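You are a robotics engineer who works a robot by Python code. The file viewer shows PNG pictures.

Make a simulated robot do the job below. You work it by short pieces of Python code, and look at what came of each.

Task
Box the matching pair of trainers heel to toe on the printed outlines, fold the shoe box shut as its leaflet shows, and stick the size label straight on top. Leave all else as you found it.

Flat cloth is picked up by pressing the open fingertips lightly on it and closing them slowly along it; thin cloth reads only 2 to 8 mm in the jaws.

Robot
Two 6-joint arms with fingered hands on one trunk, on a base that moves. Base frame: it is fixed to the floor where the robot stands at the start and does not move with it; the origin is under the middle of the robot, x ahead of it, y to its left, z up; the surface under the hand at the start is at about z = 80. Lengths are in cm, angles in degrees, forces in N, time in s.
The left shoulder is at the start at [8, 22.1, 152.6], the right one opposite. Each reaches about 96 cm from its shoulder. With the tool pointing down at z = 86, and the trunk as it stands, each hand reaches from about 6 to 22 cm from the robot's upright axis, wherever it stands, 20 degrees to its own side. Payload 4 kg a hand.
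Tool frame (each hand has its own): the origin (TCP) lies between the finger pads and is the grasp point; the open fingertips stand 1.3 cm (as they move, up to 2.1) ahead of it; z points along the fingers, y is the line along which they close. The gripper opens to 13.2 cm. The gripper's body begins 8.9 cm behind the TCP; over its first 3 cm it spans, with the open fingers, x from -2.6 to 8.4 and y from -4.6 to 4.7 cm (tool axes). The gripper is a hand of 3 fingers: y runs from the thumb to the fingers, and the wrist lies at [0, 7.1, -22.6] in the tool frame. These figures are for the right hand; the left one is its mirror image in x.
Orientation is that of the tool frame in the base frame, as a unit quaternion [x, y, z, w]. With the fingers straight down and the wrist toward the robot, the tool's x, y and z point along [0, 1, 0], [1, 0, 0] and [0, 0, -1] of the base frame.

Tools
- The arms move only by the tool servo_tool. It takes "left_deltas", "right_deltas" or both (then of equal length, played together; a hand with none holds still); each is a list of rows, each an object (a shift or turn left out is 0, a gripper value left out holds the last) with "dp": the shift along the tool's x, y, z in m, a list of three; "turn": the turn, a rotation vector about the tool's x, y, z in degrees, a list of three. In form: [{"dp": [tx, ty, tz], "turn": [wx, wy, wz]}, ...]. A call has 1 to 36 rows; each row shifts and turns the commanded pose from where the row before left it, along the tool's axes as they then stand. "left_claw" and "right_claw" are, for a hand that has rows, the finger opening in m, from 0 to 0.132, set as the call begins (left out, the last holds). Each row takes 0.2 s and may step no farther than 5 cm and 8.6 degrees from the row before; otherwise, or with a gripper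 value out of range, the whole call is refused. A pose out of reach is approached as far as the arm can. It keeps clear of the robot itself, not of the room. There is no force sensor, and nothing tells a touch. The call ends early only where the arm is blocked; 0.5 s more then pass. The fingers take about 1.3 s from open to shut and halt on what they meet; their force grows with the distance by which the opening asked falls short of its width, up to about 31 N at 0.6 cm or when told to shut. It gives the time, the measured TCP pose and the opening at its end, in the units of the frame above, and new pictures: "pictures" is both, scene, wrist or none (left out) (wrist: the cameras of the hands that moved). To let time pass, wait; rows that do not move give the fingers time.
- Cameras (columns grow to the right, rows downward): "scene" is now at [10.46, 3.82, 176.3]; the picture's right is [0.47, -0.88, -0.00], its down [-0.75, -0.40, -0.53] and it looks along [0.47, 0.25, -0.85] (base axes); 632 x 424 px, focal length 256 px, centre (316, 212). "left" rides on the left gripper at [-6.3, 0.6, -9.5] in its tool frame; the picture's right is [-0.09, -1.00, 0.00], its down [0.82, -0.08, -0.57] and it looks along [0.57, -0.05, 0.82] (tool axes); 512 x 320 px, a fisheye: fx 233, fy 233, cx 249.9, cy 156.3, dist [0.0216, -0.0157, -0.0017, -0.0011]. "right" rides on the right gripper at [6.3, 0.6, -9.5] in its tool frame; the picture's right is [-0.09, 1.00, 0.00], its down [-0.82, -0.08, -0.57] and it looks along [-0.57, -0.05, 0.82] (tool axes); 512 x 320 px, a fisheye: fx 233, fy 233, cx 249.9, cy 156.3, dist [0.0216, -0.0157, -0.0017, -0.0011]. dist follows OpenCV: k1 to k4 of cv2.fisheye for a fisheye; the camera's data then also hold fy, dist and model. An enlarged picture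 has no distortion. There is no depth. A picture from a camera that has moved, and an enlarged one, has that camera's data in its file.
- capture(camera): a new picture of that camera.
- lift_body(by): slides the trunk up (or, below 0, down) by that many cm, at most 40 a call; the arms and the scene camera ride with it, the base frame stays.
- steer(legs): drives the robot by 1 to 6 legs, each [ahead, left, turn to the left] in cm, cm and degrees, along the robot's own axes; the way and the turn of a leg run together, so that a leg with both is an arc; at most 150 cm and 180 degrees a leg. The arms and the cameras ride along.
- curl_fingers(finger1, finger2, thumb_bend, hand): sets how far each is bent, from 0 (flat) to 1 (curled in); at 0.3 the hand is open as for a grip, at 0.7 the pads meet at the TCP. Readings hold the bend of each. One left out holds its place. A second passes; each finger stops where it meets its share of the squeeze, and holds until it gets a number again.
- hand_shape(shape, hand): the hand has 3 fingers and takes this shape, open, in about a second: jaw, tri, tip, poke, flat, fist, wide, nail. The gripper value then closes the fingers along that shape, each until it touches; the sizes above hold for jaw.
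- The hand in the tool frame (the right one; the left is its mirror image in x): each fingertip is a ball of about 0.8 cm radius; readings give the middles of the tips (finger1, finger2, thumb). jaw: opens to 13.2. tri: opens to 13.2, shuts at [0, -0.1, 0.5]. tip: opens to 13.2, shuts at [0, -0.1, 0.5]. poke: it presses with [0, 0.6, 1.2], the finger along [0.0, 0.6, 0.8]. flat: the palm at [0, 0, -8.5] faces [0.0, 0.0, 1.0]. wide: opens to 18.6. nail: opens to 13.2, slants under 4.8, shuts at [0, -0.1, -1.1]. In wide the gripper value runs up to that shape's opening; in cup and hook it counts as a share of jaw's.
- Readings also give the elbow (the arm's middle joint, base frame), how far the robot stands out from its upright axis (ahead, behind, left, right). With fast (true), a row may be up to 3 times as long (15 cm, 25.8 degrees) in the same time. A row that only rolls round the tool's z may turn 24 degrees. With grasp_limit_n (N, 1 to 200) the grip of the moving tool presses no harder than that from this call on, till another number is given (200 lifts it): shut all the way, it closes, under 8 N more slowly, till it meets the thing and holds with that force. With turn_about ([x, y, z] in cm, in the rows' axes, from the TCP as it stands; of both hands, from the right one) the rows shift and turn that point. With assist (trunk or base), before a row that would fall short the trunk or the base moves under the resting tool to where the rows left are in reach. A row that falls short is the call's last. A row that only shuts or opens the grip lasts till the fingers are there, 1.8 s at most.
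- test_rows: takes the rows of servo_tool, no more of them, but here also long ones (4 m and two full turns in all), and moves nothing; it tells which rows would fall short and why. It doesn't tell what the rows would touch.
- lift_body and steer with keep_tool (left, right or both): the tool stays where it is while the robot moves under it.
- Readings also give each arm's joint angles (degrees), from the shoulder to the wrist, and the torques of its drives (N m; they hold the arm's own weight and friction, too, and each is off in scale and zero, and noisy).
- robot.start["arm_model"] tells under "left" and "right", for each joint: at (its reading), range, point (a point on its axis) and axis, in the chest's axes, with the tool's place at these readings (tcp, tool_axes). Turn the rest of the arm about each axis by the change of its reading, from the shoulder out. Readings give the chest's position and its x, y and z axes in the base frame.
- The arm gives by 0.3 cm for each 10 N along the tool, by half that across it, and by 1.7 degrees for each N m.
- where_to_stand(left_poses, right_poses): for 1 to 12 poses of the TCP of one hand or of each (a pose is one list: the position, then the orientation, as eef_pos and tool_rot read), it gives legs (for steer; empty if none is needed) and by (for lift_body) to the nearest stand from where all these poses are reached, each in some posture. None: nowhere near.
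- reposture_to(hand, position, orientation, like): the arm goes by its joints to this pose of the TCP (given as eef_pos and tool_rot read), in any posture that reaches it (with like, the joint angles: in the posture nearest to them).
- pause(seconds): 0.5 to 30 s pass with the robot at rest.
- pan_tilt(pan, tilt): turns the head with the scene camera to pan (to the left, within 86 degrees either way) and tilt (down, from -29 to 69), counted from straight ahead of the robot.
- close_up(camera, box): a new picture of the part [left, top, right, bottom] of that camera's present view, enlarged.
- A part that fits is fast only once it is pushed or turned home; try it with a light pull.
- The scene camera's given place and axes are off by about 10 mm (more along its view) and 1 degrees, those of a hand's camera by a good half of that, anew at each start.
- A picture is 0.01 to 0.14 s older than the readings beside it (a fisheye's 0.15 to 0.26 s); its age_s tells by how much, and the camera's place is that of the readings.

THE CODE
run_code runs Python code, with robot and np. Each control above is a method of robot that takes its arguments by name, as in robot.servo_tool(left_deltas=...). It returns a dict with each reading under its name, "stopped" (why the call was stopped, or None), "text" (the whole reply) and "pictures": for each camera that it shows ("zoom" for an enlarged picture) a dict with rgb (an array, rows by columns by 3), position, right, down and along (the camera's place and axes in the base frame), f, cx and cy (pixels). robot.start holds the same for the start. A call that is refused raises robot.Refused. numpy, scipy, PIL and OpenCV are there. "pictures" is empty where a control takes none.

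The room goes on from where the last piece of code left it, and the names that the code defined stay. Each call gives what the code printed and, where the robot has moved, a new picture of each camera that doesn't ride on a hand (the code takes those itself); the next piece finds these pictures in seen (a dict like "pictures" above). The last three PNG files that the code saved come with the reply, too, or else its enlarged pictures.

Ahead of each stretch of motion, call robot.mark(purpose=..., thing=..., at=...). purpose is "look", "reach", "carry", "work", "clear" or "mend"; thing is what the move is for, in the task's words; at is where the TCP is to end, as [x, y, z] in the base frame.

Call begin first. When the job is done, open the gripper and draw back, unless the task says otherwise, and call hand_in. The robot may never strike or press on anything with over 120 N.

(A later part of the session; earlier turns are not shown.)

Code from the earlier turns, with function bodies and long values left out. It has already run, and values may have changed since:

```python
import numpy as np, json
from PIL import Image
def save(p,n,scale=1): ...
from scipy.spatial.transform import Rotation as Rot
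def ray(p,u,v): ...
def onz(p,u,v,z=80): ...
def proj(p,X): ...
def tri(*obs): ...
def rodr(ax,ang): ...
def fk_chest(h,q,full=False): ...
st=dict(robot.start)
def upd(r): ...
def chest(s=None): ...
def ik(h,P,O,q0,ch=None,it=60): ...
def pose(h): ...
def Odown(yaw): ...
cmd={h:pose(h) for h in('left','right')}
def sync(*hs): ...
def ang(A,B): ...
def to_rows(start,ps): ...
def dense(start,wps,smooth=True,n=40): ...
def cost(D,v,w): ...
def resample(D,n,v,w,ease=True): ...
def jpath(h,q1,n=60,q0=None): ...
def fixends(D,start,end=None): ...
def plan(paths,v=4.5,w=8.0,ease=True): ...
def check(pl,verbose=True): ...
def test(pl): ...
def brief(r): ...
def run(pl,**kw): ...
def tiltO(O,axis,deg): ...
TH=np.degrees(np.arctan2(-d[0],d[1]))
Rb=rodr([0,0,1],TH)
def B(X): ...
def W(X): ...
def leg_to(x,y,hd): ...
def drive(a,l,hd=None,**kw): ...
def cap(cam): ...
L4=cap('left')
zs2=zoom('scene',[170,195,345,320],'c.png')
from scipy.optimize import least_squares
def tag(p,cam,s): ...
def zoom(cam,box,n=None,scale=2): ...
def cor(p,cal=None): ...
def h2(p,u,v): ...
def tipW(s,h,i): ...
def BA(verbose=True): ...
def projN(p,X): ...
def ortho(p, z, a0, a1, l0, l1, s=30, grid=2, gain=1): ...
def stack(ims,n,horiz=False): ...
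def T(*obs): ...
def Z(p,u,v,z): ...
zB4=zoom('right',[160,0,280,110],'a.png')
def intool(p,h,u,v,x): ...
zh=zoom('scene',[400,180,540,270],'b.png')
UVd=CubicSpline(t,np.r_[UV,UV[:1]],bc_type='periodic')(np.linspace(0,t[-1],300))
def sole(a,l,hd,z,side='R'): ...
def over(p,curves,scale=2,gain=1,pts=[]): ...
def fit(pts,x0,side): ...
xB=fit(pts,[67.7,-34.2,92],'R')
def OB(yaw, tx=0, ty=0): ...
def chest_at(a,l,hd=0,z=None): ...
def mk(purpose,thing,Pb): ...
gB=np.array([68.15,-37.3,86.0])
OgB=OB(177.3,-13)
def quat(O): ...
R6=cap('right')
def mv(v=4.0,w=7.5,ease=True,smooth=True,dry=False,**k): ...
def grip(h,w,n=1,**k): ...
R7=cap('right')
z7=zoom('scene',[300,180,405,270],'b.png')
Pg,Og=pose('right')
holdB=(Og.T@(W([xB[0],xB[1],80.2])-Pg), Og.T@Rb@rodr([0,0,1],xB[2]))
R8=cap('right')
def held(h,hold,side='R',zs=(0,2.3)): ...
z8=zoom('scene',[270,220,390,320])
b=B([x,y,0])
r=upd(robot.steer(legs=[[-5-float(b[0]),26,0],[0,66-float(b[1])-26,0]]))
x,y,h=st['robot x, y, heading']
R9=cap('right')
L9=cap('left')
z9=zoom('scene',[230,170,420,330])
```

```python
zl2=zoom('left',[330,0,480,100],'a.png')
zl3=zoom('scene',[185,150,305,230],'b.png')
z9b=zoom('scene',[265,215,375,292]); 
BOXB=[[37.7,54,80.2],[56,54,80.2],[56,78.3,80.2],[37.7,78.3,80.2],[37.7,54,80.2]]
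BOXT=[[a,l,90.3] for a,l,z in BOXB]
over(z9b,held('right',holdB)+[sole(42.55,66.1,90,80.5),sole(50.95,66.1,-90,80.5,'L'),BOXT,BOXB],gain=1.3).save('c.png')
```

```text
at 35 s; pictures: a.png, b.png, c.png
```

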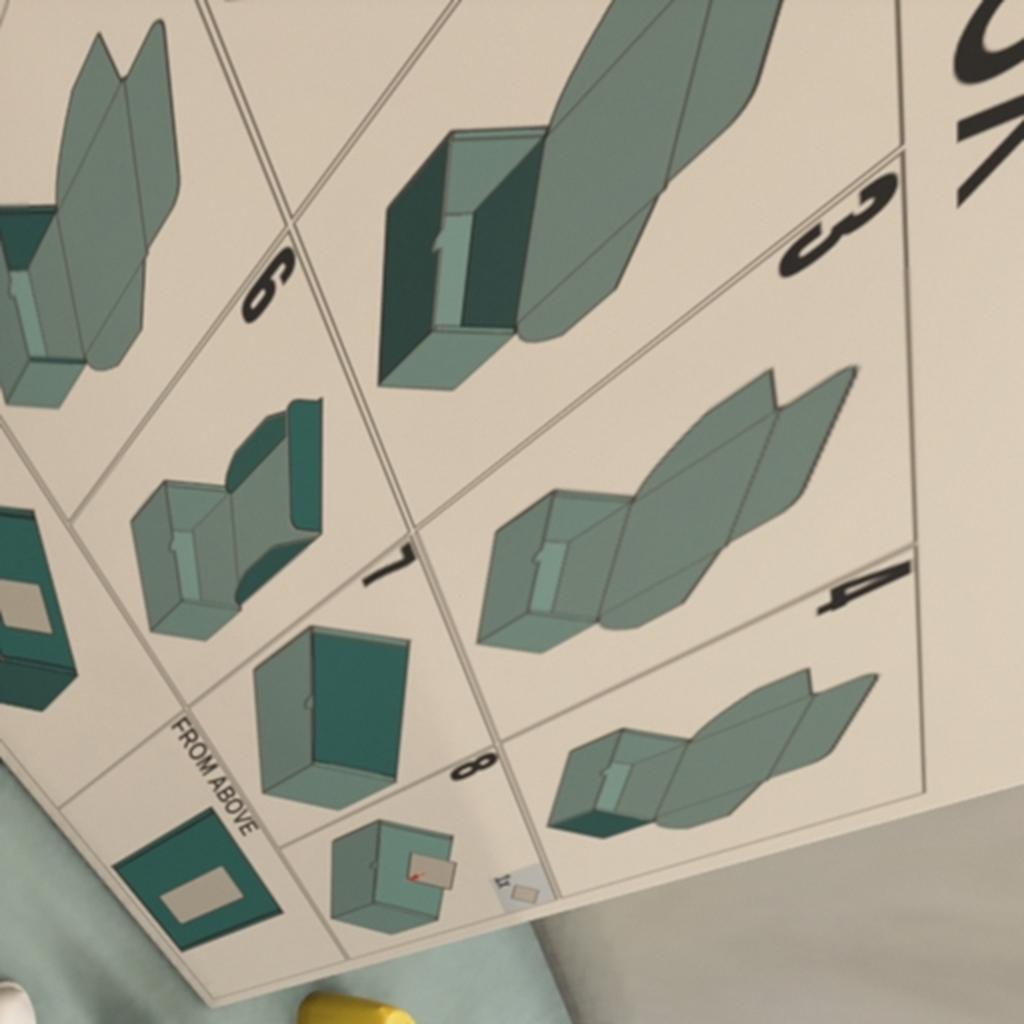

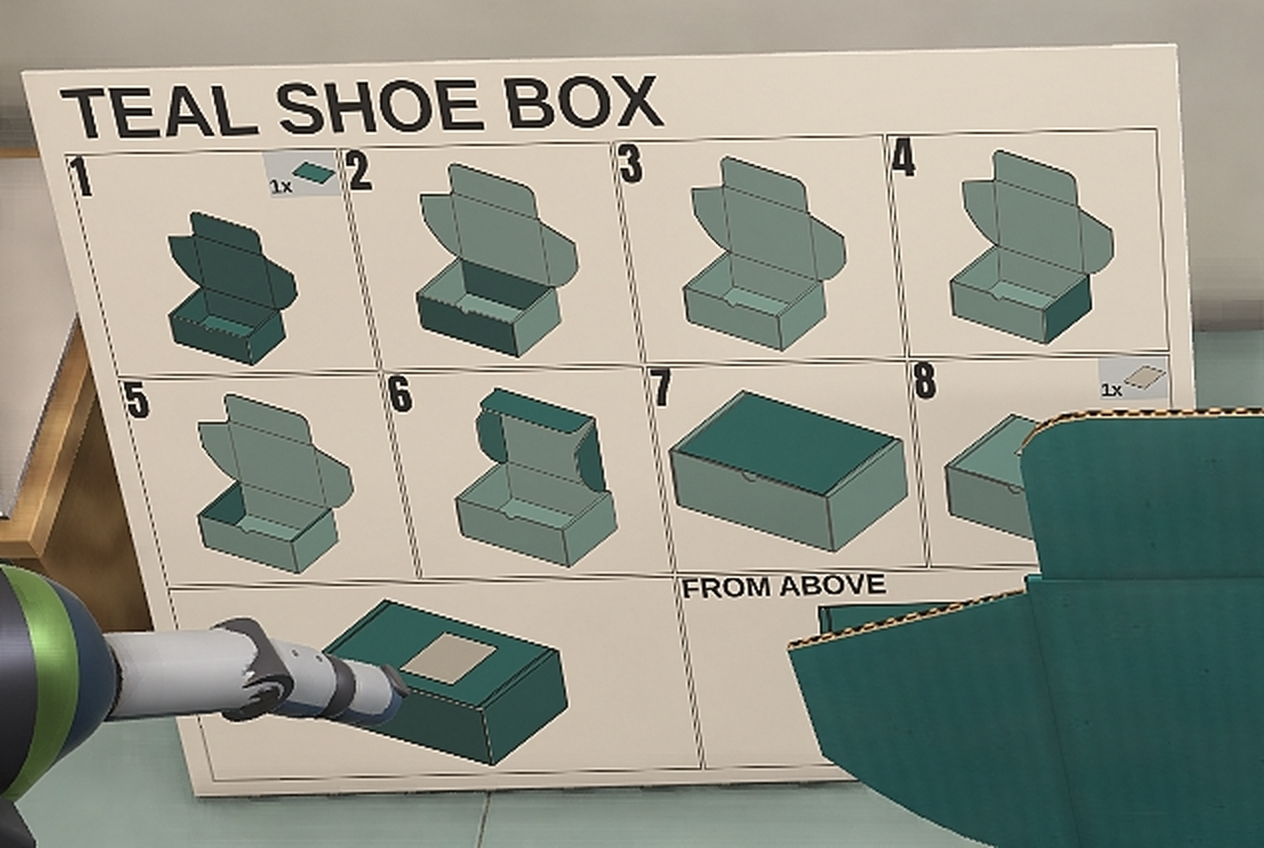

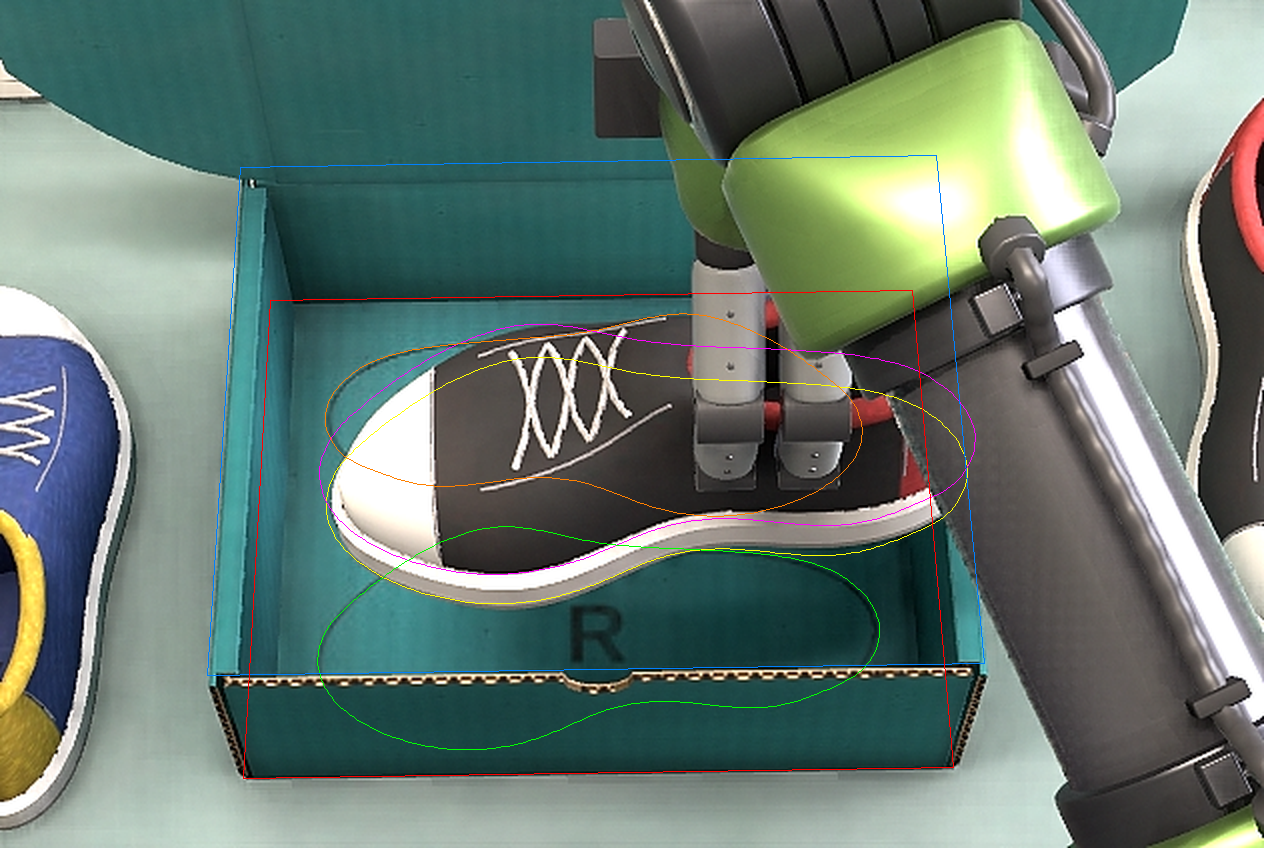

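```python
RBs=rodr([0,0,1],xB[2]); oB=np.array([xB[0],xB[1],80.2])
def sf(X): return RBs.T@(np.array(X)-oB)
FE=dict(l1=sf([65.93,-30.13,85.82]),l2=sf([66.51,-33.56,87.19]),l3=sf([69.33,-33.67,86.99]),l4=sf([69.6,-30.34,85.81]),s1=sf([65.51,-29.13,85.41]),s2=sf([66.56,-34.74,87.42]),s3=sf([69.81,-29.26,85.32]))
d=T(h2(zB4,687,230),h2(R7,453,172)); print(d); FE['dot']=sf(d[0])
d=T(h2(R6,442,81),h2(R7,391,141)); print(d); FE['hs']=sf(d[0])
def fitheld(h,hold,obs,piv=[0,0,0.4],sig=[5,10,5,.2,.2,.2]):
    def mkhold(x):
        Rr=Rot.from_rotvec(np.radians(x[:3])).as_matrix(); return (Rr@(hold[0]-piv)+piv+x[3:],Rr@hold[1])
    def f(x):
        hd=mkhold(x); out=[]
        for X,(p,u,v) in obs:
            P=np.array(p['st'][h+'_eef_pos']);O=Rot.from_quat(p['st'][h+'_tool_rot']).as_matrix()
            Xw=P+O@(hd[0]+hd[1]@X); o,d=ray(cor(p),u,v); D=Xw-o; out+=list((D-d*np.linalg.norm(D))/(0.05+0.001*np.linalg.norm(D)))
        return np.r_[out,x/sig]
    s=least_squares(f,np.zeros(6)); print(s.x,np.abs(s.fun).max()); return mkhold(s.x)
holdB2=fitheld('right',holdB,[(FE['l1'],h2(z9b,515,467)),(FE['l2'],h2(z9b,630,415)),(FE['l3'],h2(z9b,624,331)),(FE['l4'],h2(z9b,512,353)),(FE['s1'],h2(z9b,482,490)),(FE['s2'],h2(z9b,671,405)),(FE['s3'],h2(z9b,480,355)),(FE['dot'],h2(R9,448,182)),(FE['hs'],h2(R9,386,138))])
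def place(hold,a,l,hd,z):
    O=Rb@rodr([0,0,1],hd)@hold[1].T; P=W([a,l,z])-O@hold[0]; return B(P),O
Pp,Op=place(holdB2,42.7,66.1,90,80.55); print(Pp); print(Rb.T@Op)
for n,X in dict(dist_out=[0,4.96+.1,-1.7],mid_out=[0,5.95,-4.9],cam=[8.4,0,-8.9],tip=[0,3.6,0.43]).items(): print(n,Pp+Rb.T@Op@X)
over(z9b,held('right',holdB2)).save('a.png'); over(R9,held('right',holdB2)+[[[a,l,89.7] for a,l,z in BOXB],sole(50.95,66.1,-90,80.5,'L')]).save('b.png')
```

```text
(array([ 68.59, -41.49,  87.23]), [0.0, 0.0])
(array([ 69.59, -41.84,  85.08]), [0.02, 0.02])
[-0.97  4.85  0.4   0.15 -0.04 -0.26] 1.2887489593366246
[43.15 63.12 86.2 ]
[[-0.01 -0.98 -0.21]
 [-1.   -0.01  0.08]
 [-0.08  0.21 -0.97]]
dist_out [38.55 62.95 88.91]
mid_out [38.34 62.68 92.21]
cam [44.9  54.01 94.18]
tip [39.54 63.13 86.53]
at 35 s; pictures: a.png, b.png
```

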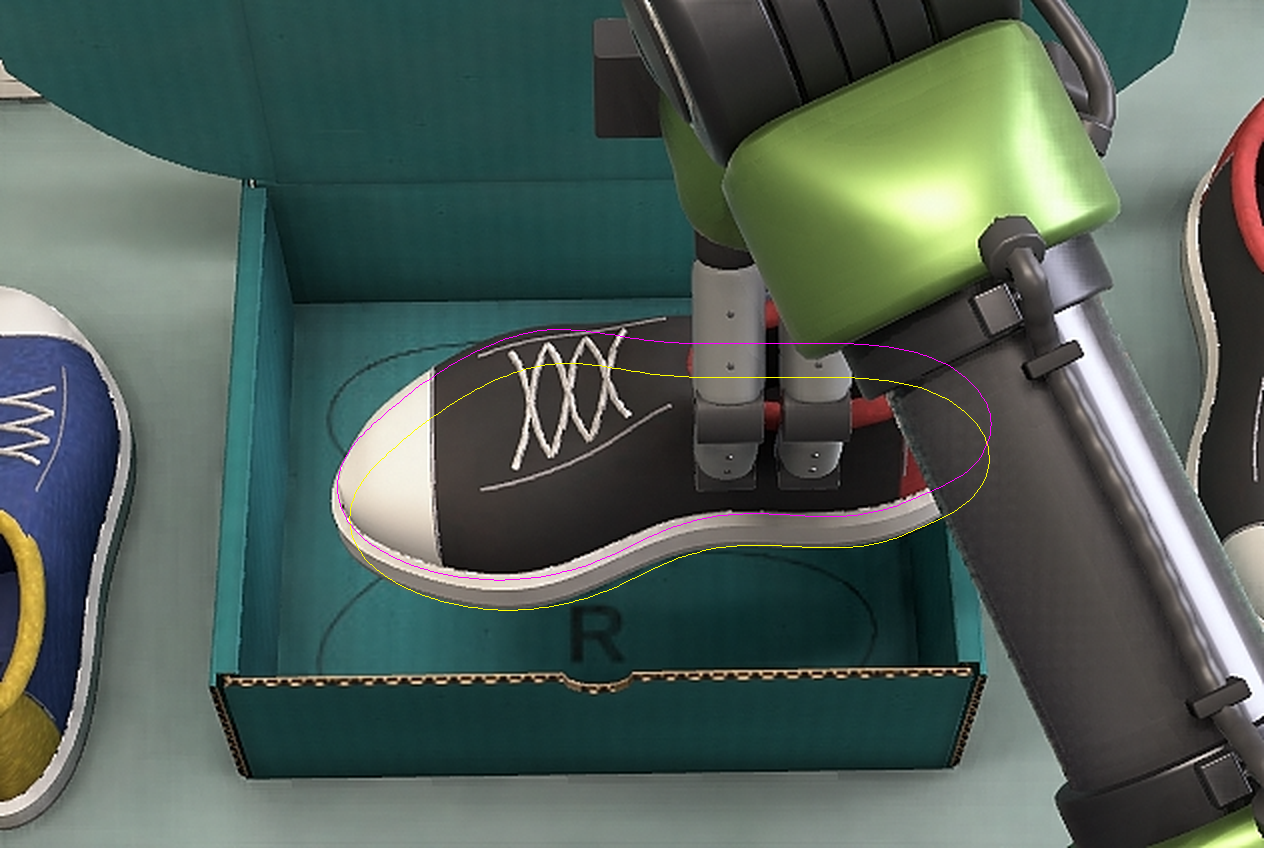

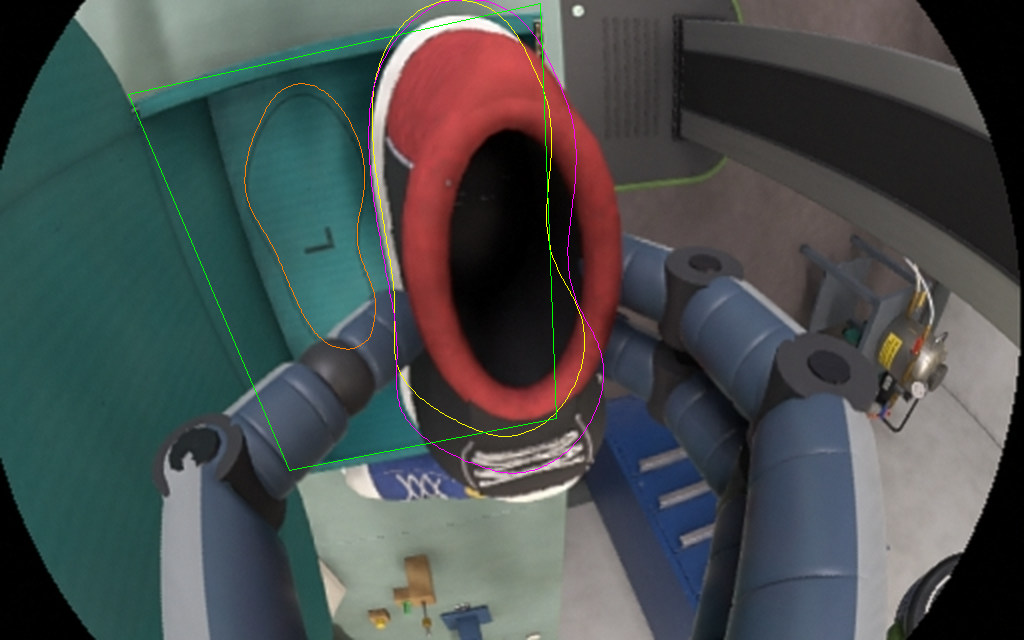

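```python
Pp,Op=place(holdB2,42.8,65.8,90,80.6); print(Pp)
mk('carry','right trainer onto the R outline',Pp)
mv(right=[(Pp+[0.5,-0.1,10.5],Op),(Pp+[0.4,0,3],Op),(Pp,Op)],v=2.2)
R10=cap('right'); over(R10,[sole(42.55,66.1,90,80.5),sole(50.95,66.1,-90,80.5,'L'),[[a,l,89.7] for a,l,z in BOXB]],gain=1.3).save('a.png')
z10=zoom('scene',[265,215,375,292]); over(z10,[sole(42.55,66.1,90,80.5),sole(42.55,66.1,90,82.8),BOXB],gain=1.3).save('b.png')
```

```text
[43.25 62.82 86.25]
t 37.0 stopped None | l: [ 12.04 110.03 110.41] err [ 0.22 -0.05  0.16] 0.0deg w 13.18 | r: [22.15 73.04 86.35] err [0.07 0.04 0.1 ] 0.2deg w 3.74 | chest z 152.63
at 37 s; pictures: scene, a.png, b.png
```

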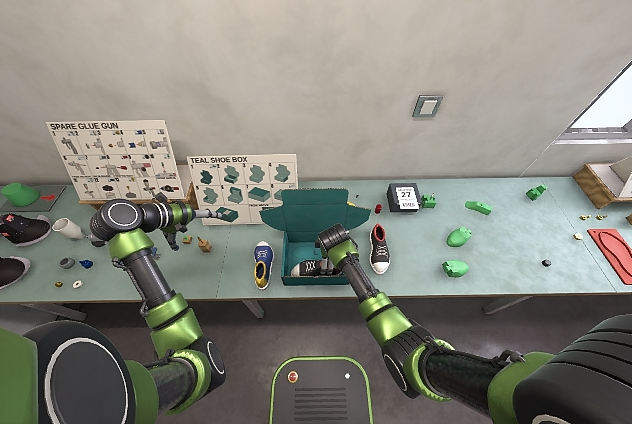

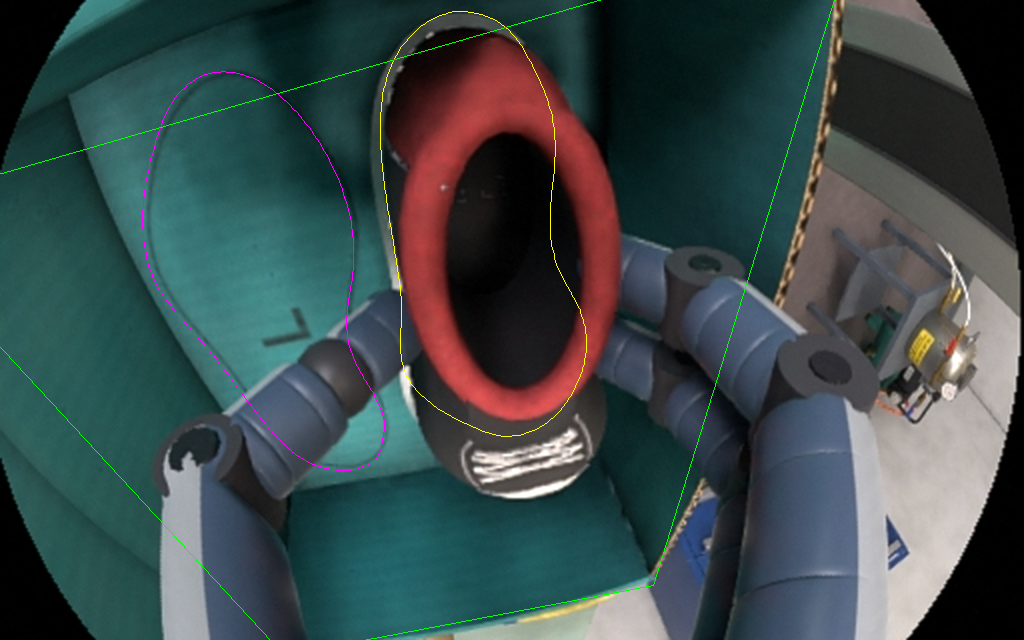

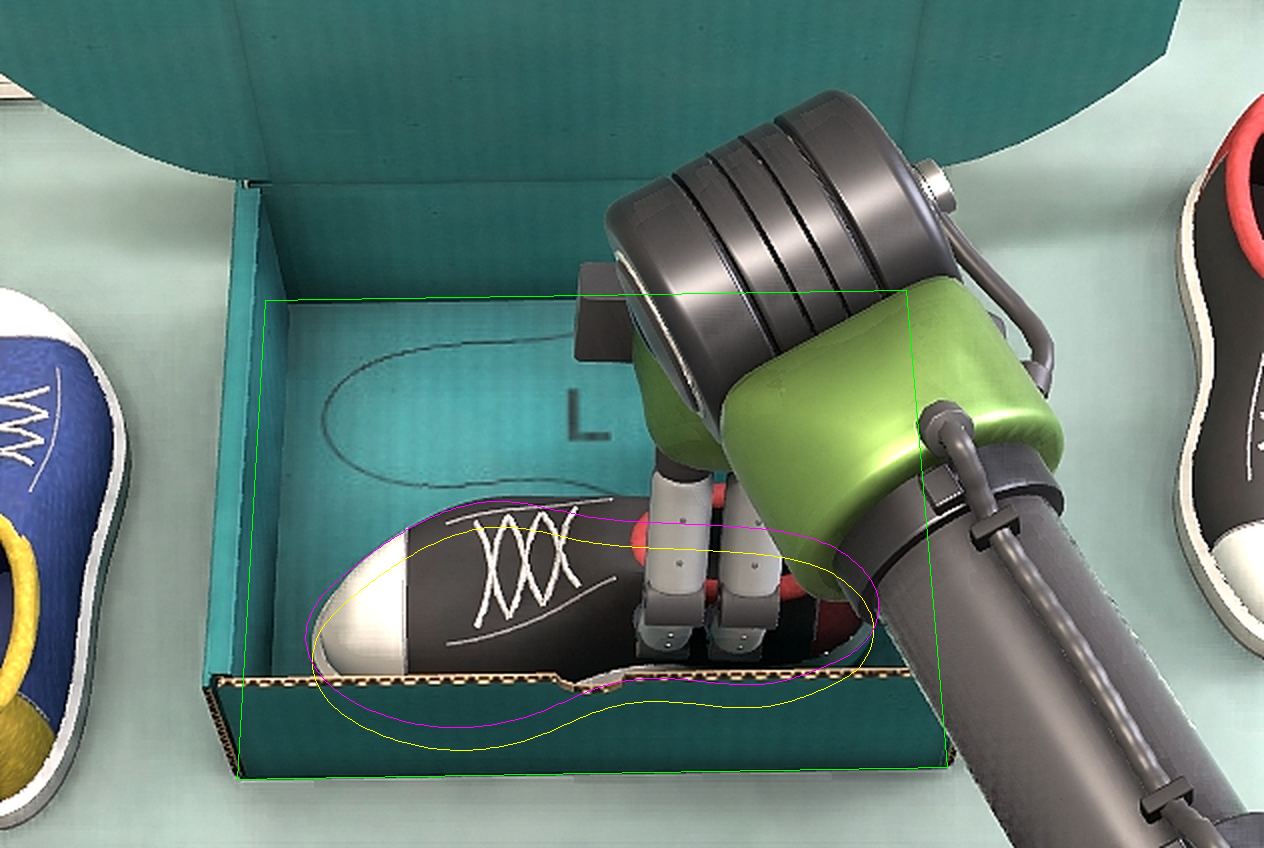

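```python
zA10=zoom('scene',[335,205,440,285],'a.png')
print(T(h2(zs2,267,390),h2(z9,914,285)), T(h2(zs2,181,640),h2(z9,913,452)), T(h2(zs2,253,637),h2(z9,964,449)))
pts=[Z(zs2,u/2,v/2,80.2) for u,v in[(346,480),(341,540),(336,600),(333,645),(305,705),(270,745),(235,772),(205,777)]]
print(np.array(pts))
xA=fit(np.array(pts),[49.5,43,180],'L')
stack([over(zA10,[sole(*xA,80.2,'L'),sole(*xA,82.5,'L')]).crop((200,0,1000,848)),over(zs2,[sole(*xA,80.2,'L'),sole(*xA,82.5,'L')]).crop((0,0,450,848))],'b.png',True)
over(L4,[sole(*xA,80.2,'L'),sole(*xA,82.5,'L')]).save('c.png')
```

```text
(array([60.2 , 41.04, 87.15]), [0.09, 0.09]) (array([46.75, 42.87, 86.1 ]), [0.08, 0.08]) (array([46.9 , 39.19, 86.04]), [0.13, 0.13])
[[57.75 38.5  80.2 ]
 [54.12 38.05 80.2 ]
 [50.62 37.62 80.2 ]
 [48.09 37.27 80.2 ]
 [44.86 38.12 80.2 ]
 [42.79 39.55 80.2 ]
 [41.43 41.11 80.2 ]
 [41.21 42.65 80.2 ]]
[ 50.94  41.22 179.33] [0.07 0.04 0.13 0.05 0.06 0.05 0.07 0.07]
at 37 s; pictures: a.png, b.png, c.png
```

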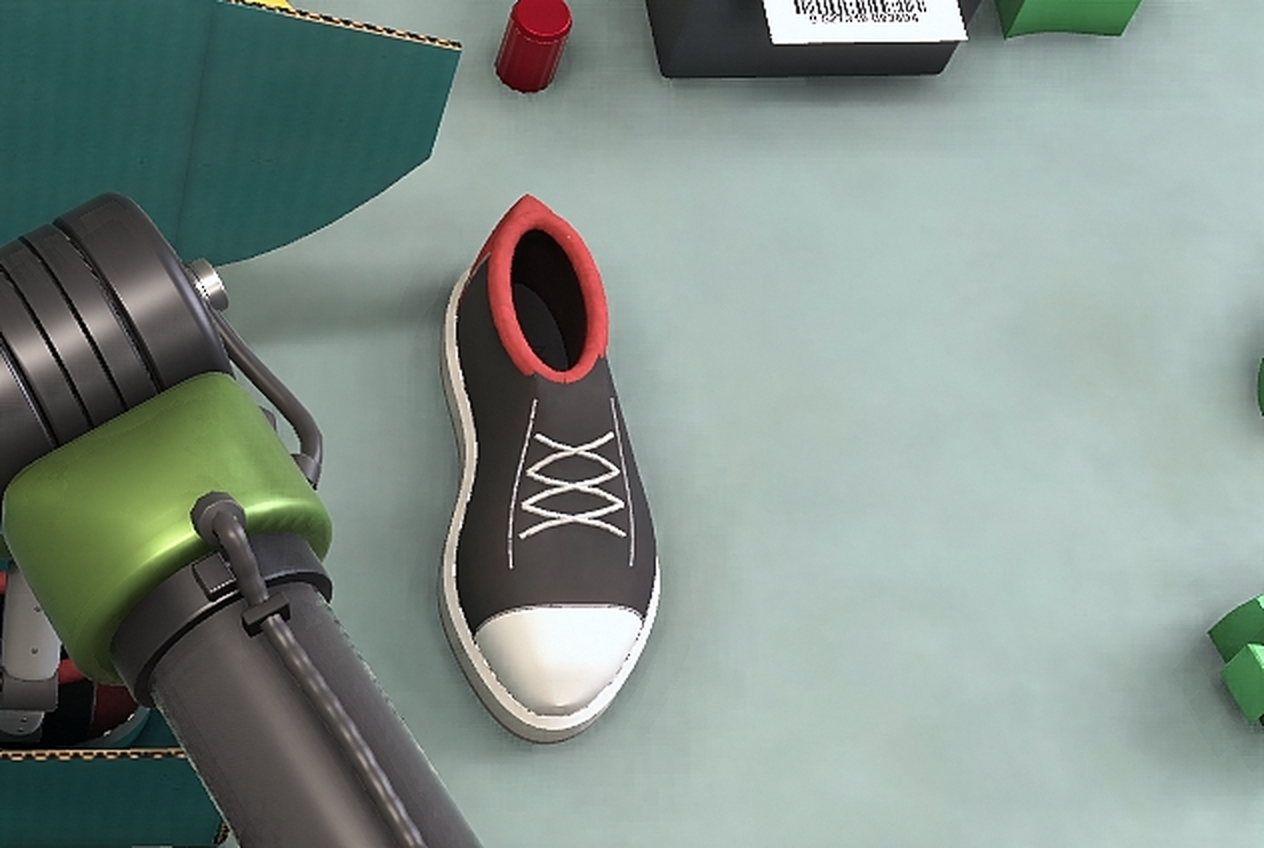

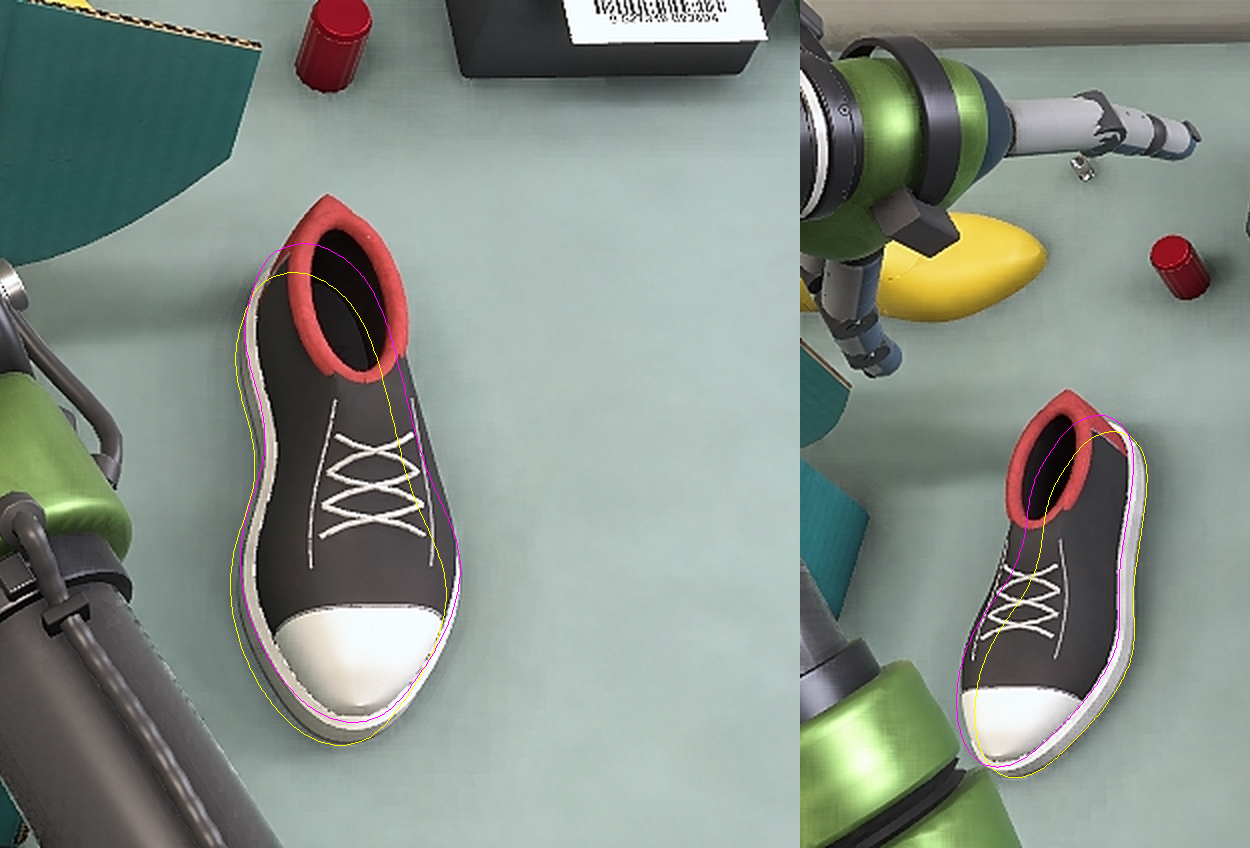

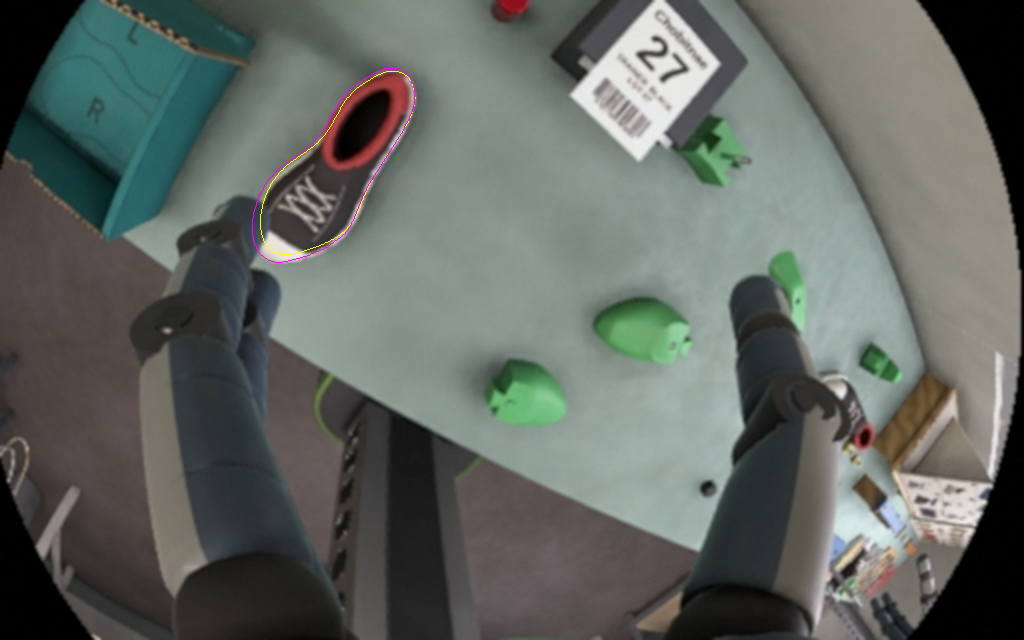

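```python
def tri_tool(h,*obs):
    A=np.zeros((3,3));b=np.zeros(3);rs=[]
    for p,u,v in obs:
        o,d=ray(cor(p),u,v); P=np.array(p['st'][h+'_eef_pos']); O=Rot.from_quat(p['st'][h+'_tool_rot']).as_matrix(); o=O.T@(o-P); d=O.T@d
        M=np.eye(3)-np.outer(d,d);A+=M;b+=M@o;rs.append((o,M))
    X=np.linalg.solve(A,b); return X,[round(float(np.linalg.norm(M@(X-o))),2) for o,M in rs]
print(tri_tool('right',h2(zh,503,417),h2(z7,607,312),h2(z10,608,312),h2(z9b,630,78)))
print('cam',tri_tool('right',h2(zh,675,125),h2(z10,1000,325)))
zr=zoom('left',[400,220,512,320],'a.png')
def handpts(h,w=3.75):
    t=(w-3.75)/2; S=[]
    for x in(1.2,-1.2):
        ch=np.array([[x,2.7+t,0.43],[x,4.2+.62*t,-1.6],[x,5.02+.17*t,-4.85],[x,3.7,-9.3]]); rr=[.8,.78,.95,1.0]
        for i in range(3):
            for s in(0,.33,.67): S.append(np.r_[ch[i]*(1-s)+ch[i+1]*s,rr[i]*(1-s)+rr[i+1]*s])
    ch=np.array([[0,-2.65-t,0.4],[0,-3.95-.62*t,-1.7],[0,-5.25-.17*t,-4.65],[0,-3.5,-9.3]]); rr=[.8,.78,.92,1.1]
    for i in range(3):
        for s in(0,.33,.67): S.append(np.r_[ch[i]*(1-s)+ch[i+1]*s,rr[i]*(1-s)+rr[i+1]*s])
    for y in(-2,0,2):
        for z in(-10.8,-12.5): S.append([0,y,z,2.9])
    S+=[[0,0.3,-14.5,4.0],[0,2.6,-17.2,4.0],[0,7.1,-22.6,6.6],[6.7,0.6,-10,2.0],[-4.3,0,-14,2.0]]
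    S=np.array(S,float)
    if h=='left': S[:,0]*=-1
    return S
def handB(h,P,O,w=3.75):
    S=handpts(h,w); return np.c_[np.array(P)+S[:,:3]@(Rb.T@O).T,S[:,3]]
wing=np.array([[55.6,l,z] for l in np.arange(46.7,85.5,.5) for z in np.arange(90,116,.5) if (54.8<=l<=77.5) or (z<=104+(min(l-46.7,85.3-l))*0.42 and z>=90+max(0,8.2-min(l-46.7,85.3-l))**2*0.105)])
def clear(S,pts): 
    d=np.linalg.norm(S[:,None,:3]-pts[None],axis=2).min(1)-S[:,3]; i=d.argmin(); return round(float(d[i]),2),int(i)
for ty in(-18,-22,-26):
    O=OB(89.3,17,ty); P=np.array([54.0,41.05,86.0]); print(ty,clear(handB('right',P,O,7),wing),ik('right',W(P),O,[0,30,0,50,-40,-80,-70])[0])
    O=OB(180,17,ty); S=handB('right',[50.95,69.1,86.3],O,4.6); print('  max a',(S[:,0]+S[:,3]).max(), 'cam',S[-2])
```

```text
(array([ -3.58,  -0.01, -12.2 ]), [0.05, 0.1, 0.02, 0.03])
cam (array([  7.98,   0.37, -12.15]), [0.59, 0.59])
-18 (0.25, 37) [-13.97  15.96   0.    57.73 -60.67 -80.75 -56.47]
  max a 55.66670461787477 cam [48.2  59.64 93.24  2.  ]
-22 (1.12, 37) [-14.26  13.53   0.    60.24 -62.39 -78.52 -53.52]
  max a 55.6991601801217 cam [48.4  59.14 92.59  2.  ]
-26 (2.07, 37) [-14.52  11.36   0.    62.11 -64.34 -76.2  -50.13]
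  max a 55.7377569314975 cam [48.61 58.69 91.91  2.  ]
at 37 s; pictures: a.png
```

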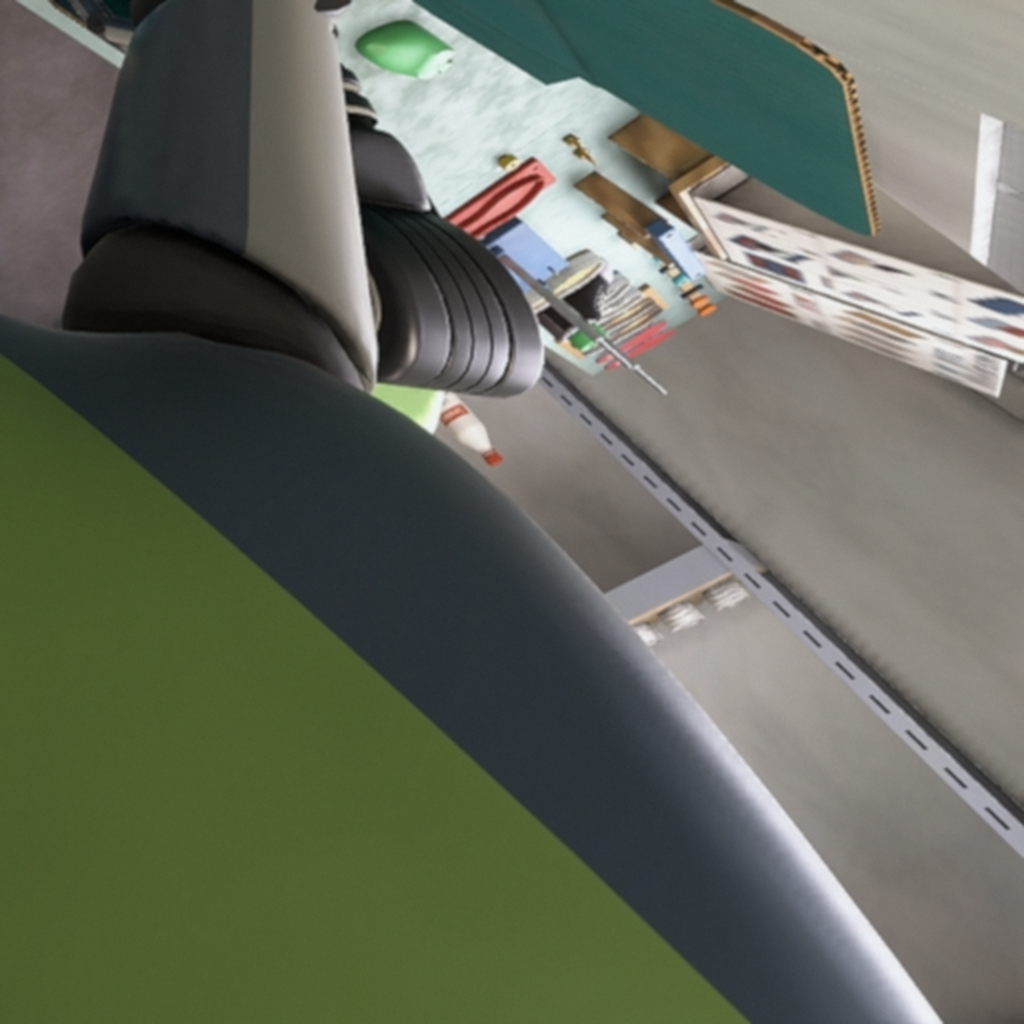

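```python
def pl_clear(pl,pts,w):
    for h,ps in pl.items(): print(h,'clear',min(clear(handB(h,B(P),O,w),pts) for P,O in ps))
gA=np.array([54.1,41.0,86.0]); OgA=OB(89.3,18,-22); preA=gA-8*(Rb.T@OgA)[:,2]
P0,O0=B(cmd['right'][0]),cmd['right'][1]
mk('clear','right trainer',P0+[0,0,6])
grip('right',0.052)
mv(right=[(P0+[0.15,0,5.5],O0)],v=2.8)
mk('reach','left trainer',gA)
wp=[([43,58,97],OB(160,-5,-5)),([45.5,48,97.5],OB(110,12,-18)),(preA,OgA)]
pl=mv(right=wp,dry=True); pl_clear(pl,wing,7.2)
print(min((handB('right',B(P),O,7.2)[:,2]-1).min() for P,O in pl['right']))
```

```text
t 38.2 stopped None | l: [ 12.03 110.02 110.41] err [ 0.21 -0.06  0.16] 0.0deg w 13.18 | r: [22.14 72.99 86.34] err [ 0.06 -0.01  0.09] 0.2deg w 5.17 | chest z 152.62
[[1.22, 3.44, 0.58], [-1.25, 3.4, 0.46], [-0.01, -3.49, 0.37]] [0.54, 0.54, 0.54]
t 39.2 stopped None | l: [ 12.03 110.02 110.41] err [ 0.21 -0.06  0.16] 0.0deg w 13.18 | r: [22.18 73.01 91.72] err [-0.05 -0.04 -0.03] 0.2deg w 5.22 | chest z 152.62
right rows 14 ik err 0.0 margin 23.5 max dq 9.9 q end [-19.   7.   0.  81. -62. -89. -64.]
every row is in reach
right fingertips at the last pose, as now bent (base frame): [[33.8, 59.3, 91.2], [35.8, 60.2, 92.0], [36.7, 53.5, 93.8]]
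right clear (3.0, 11)
89.88033149727123
at 39 s; pictures: scene
```

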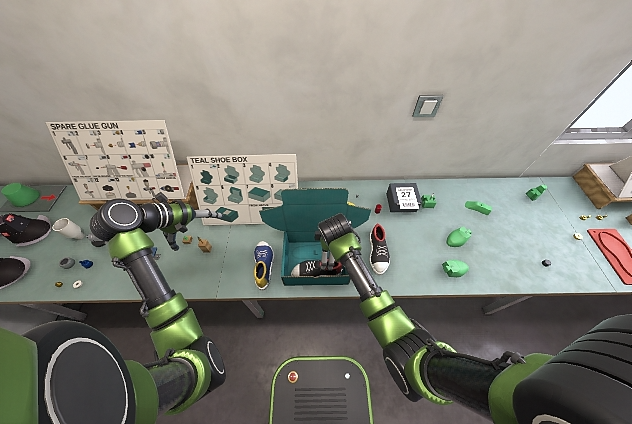

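```python
run(pl,right_claw=0.072)
R11=cap('right'); over(R11,[sole(*xA,80.2,'L'),sole(*xA,82.5,'L')],pts=[gA]).save('a.png')
z11=zoom('scene',[265,215,375,292]); over(z11,[sole(42.55,66.1,90,80.5),sole(42.55,66.1,90,82.8),BOXB],gain=1.3).save('b.png')
zi=zoom('right',[200,60,320,180]); Image.fromarray(np.clip(zi['rgb']*2.5,0,255).astype('u1')).save('c.png')
```

```text
t 42.5 stopped None | l: [ 12.02 109.99 110.43] err [ 0.2  -0.09  0.18] 0.0deg w 13.18 | r: [35.63 56.74 93.4 ] err [ 0.11 -0.09  0.35] 0.3deg w 7.08 | chest z 152.63
at 42 s; pictures: scene, a.png, b.png, c.png
```

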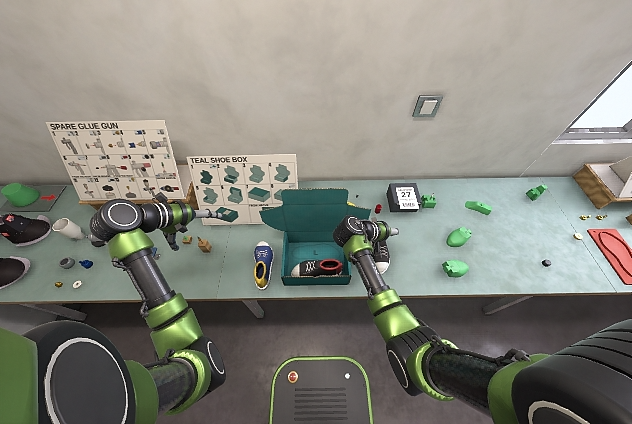

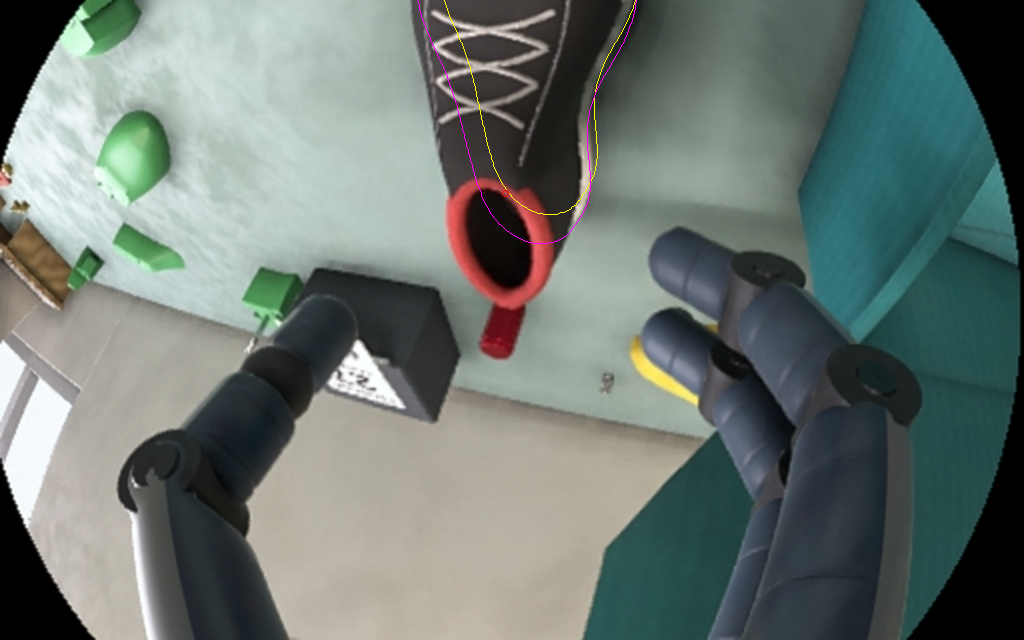

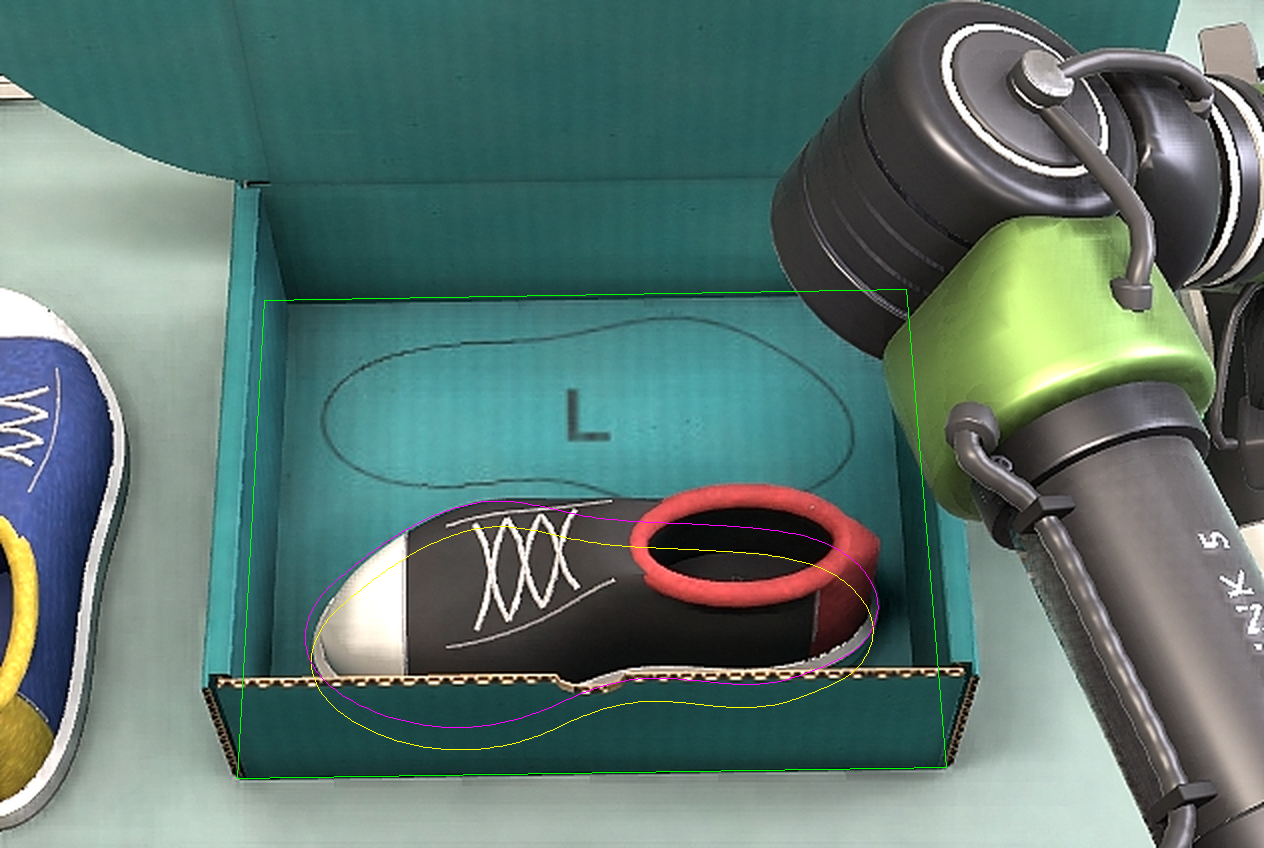

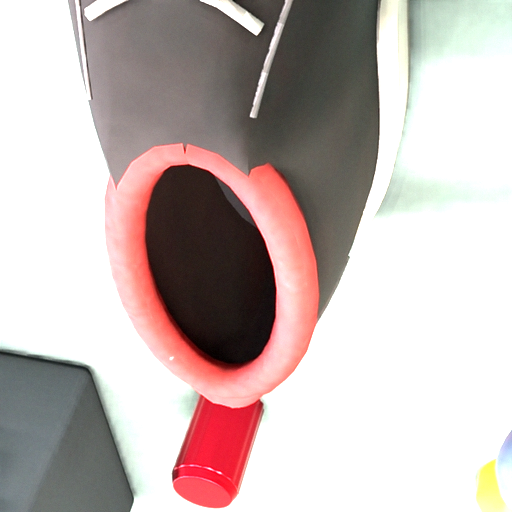

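```python
gA=np.array([54.1,41.0,85.75])
mk('reach','left trainer',gA)
mv(right=[(gA,OgA)],v=2.6)
grip('right',0.0,grasp_limit_n=24)
R12=cap('right'); over(R12,[sole(*xA,80.2,'L'),sole(*xA,82.5,'L')],pts=[gA]).save('a.png')
z12=zoom('scene',[335,205,440,285]); over(z12,[sole(*xA,80.2,'L'),sole(*xA,82.5,'L')]).save('b.png')
```

```text
t 44.1 stopped None | l: [ 12.02 109.99 110.43] err [ 0.2  -0.09  0.18] 0.0deg w 13.18 | r: [39.06 55.43 85.87] err [-0.   -0.09  0.12] 0.3deg w 7.08 | chest z 152.62
t 46.2 stopped None | l: [ 12.02 110.   110.43] err [ 0.2  -0.08  0.18] 0.0deg w 13.18 | r: [39.1  55.43 85.9 ] err [ 0.04 -0.09  0.15] 0.5deg w 4.11 | chest z 152.63
[[1.23, 3.18, 0.4], [-1.18, 2.68, 0.48], [0.03, -2.61, 0.31]] [0.55, 0.59, 0.59]
at 46 s; pictures: scene, a.png, b.png
```

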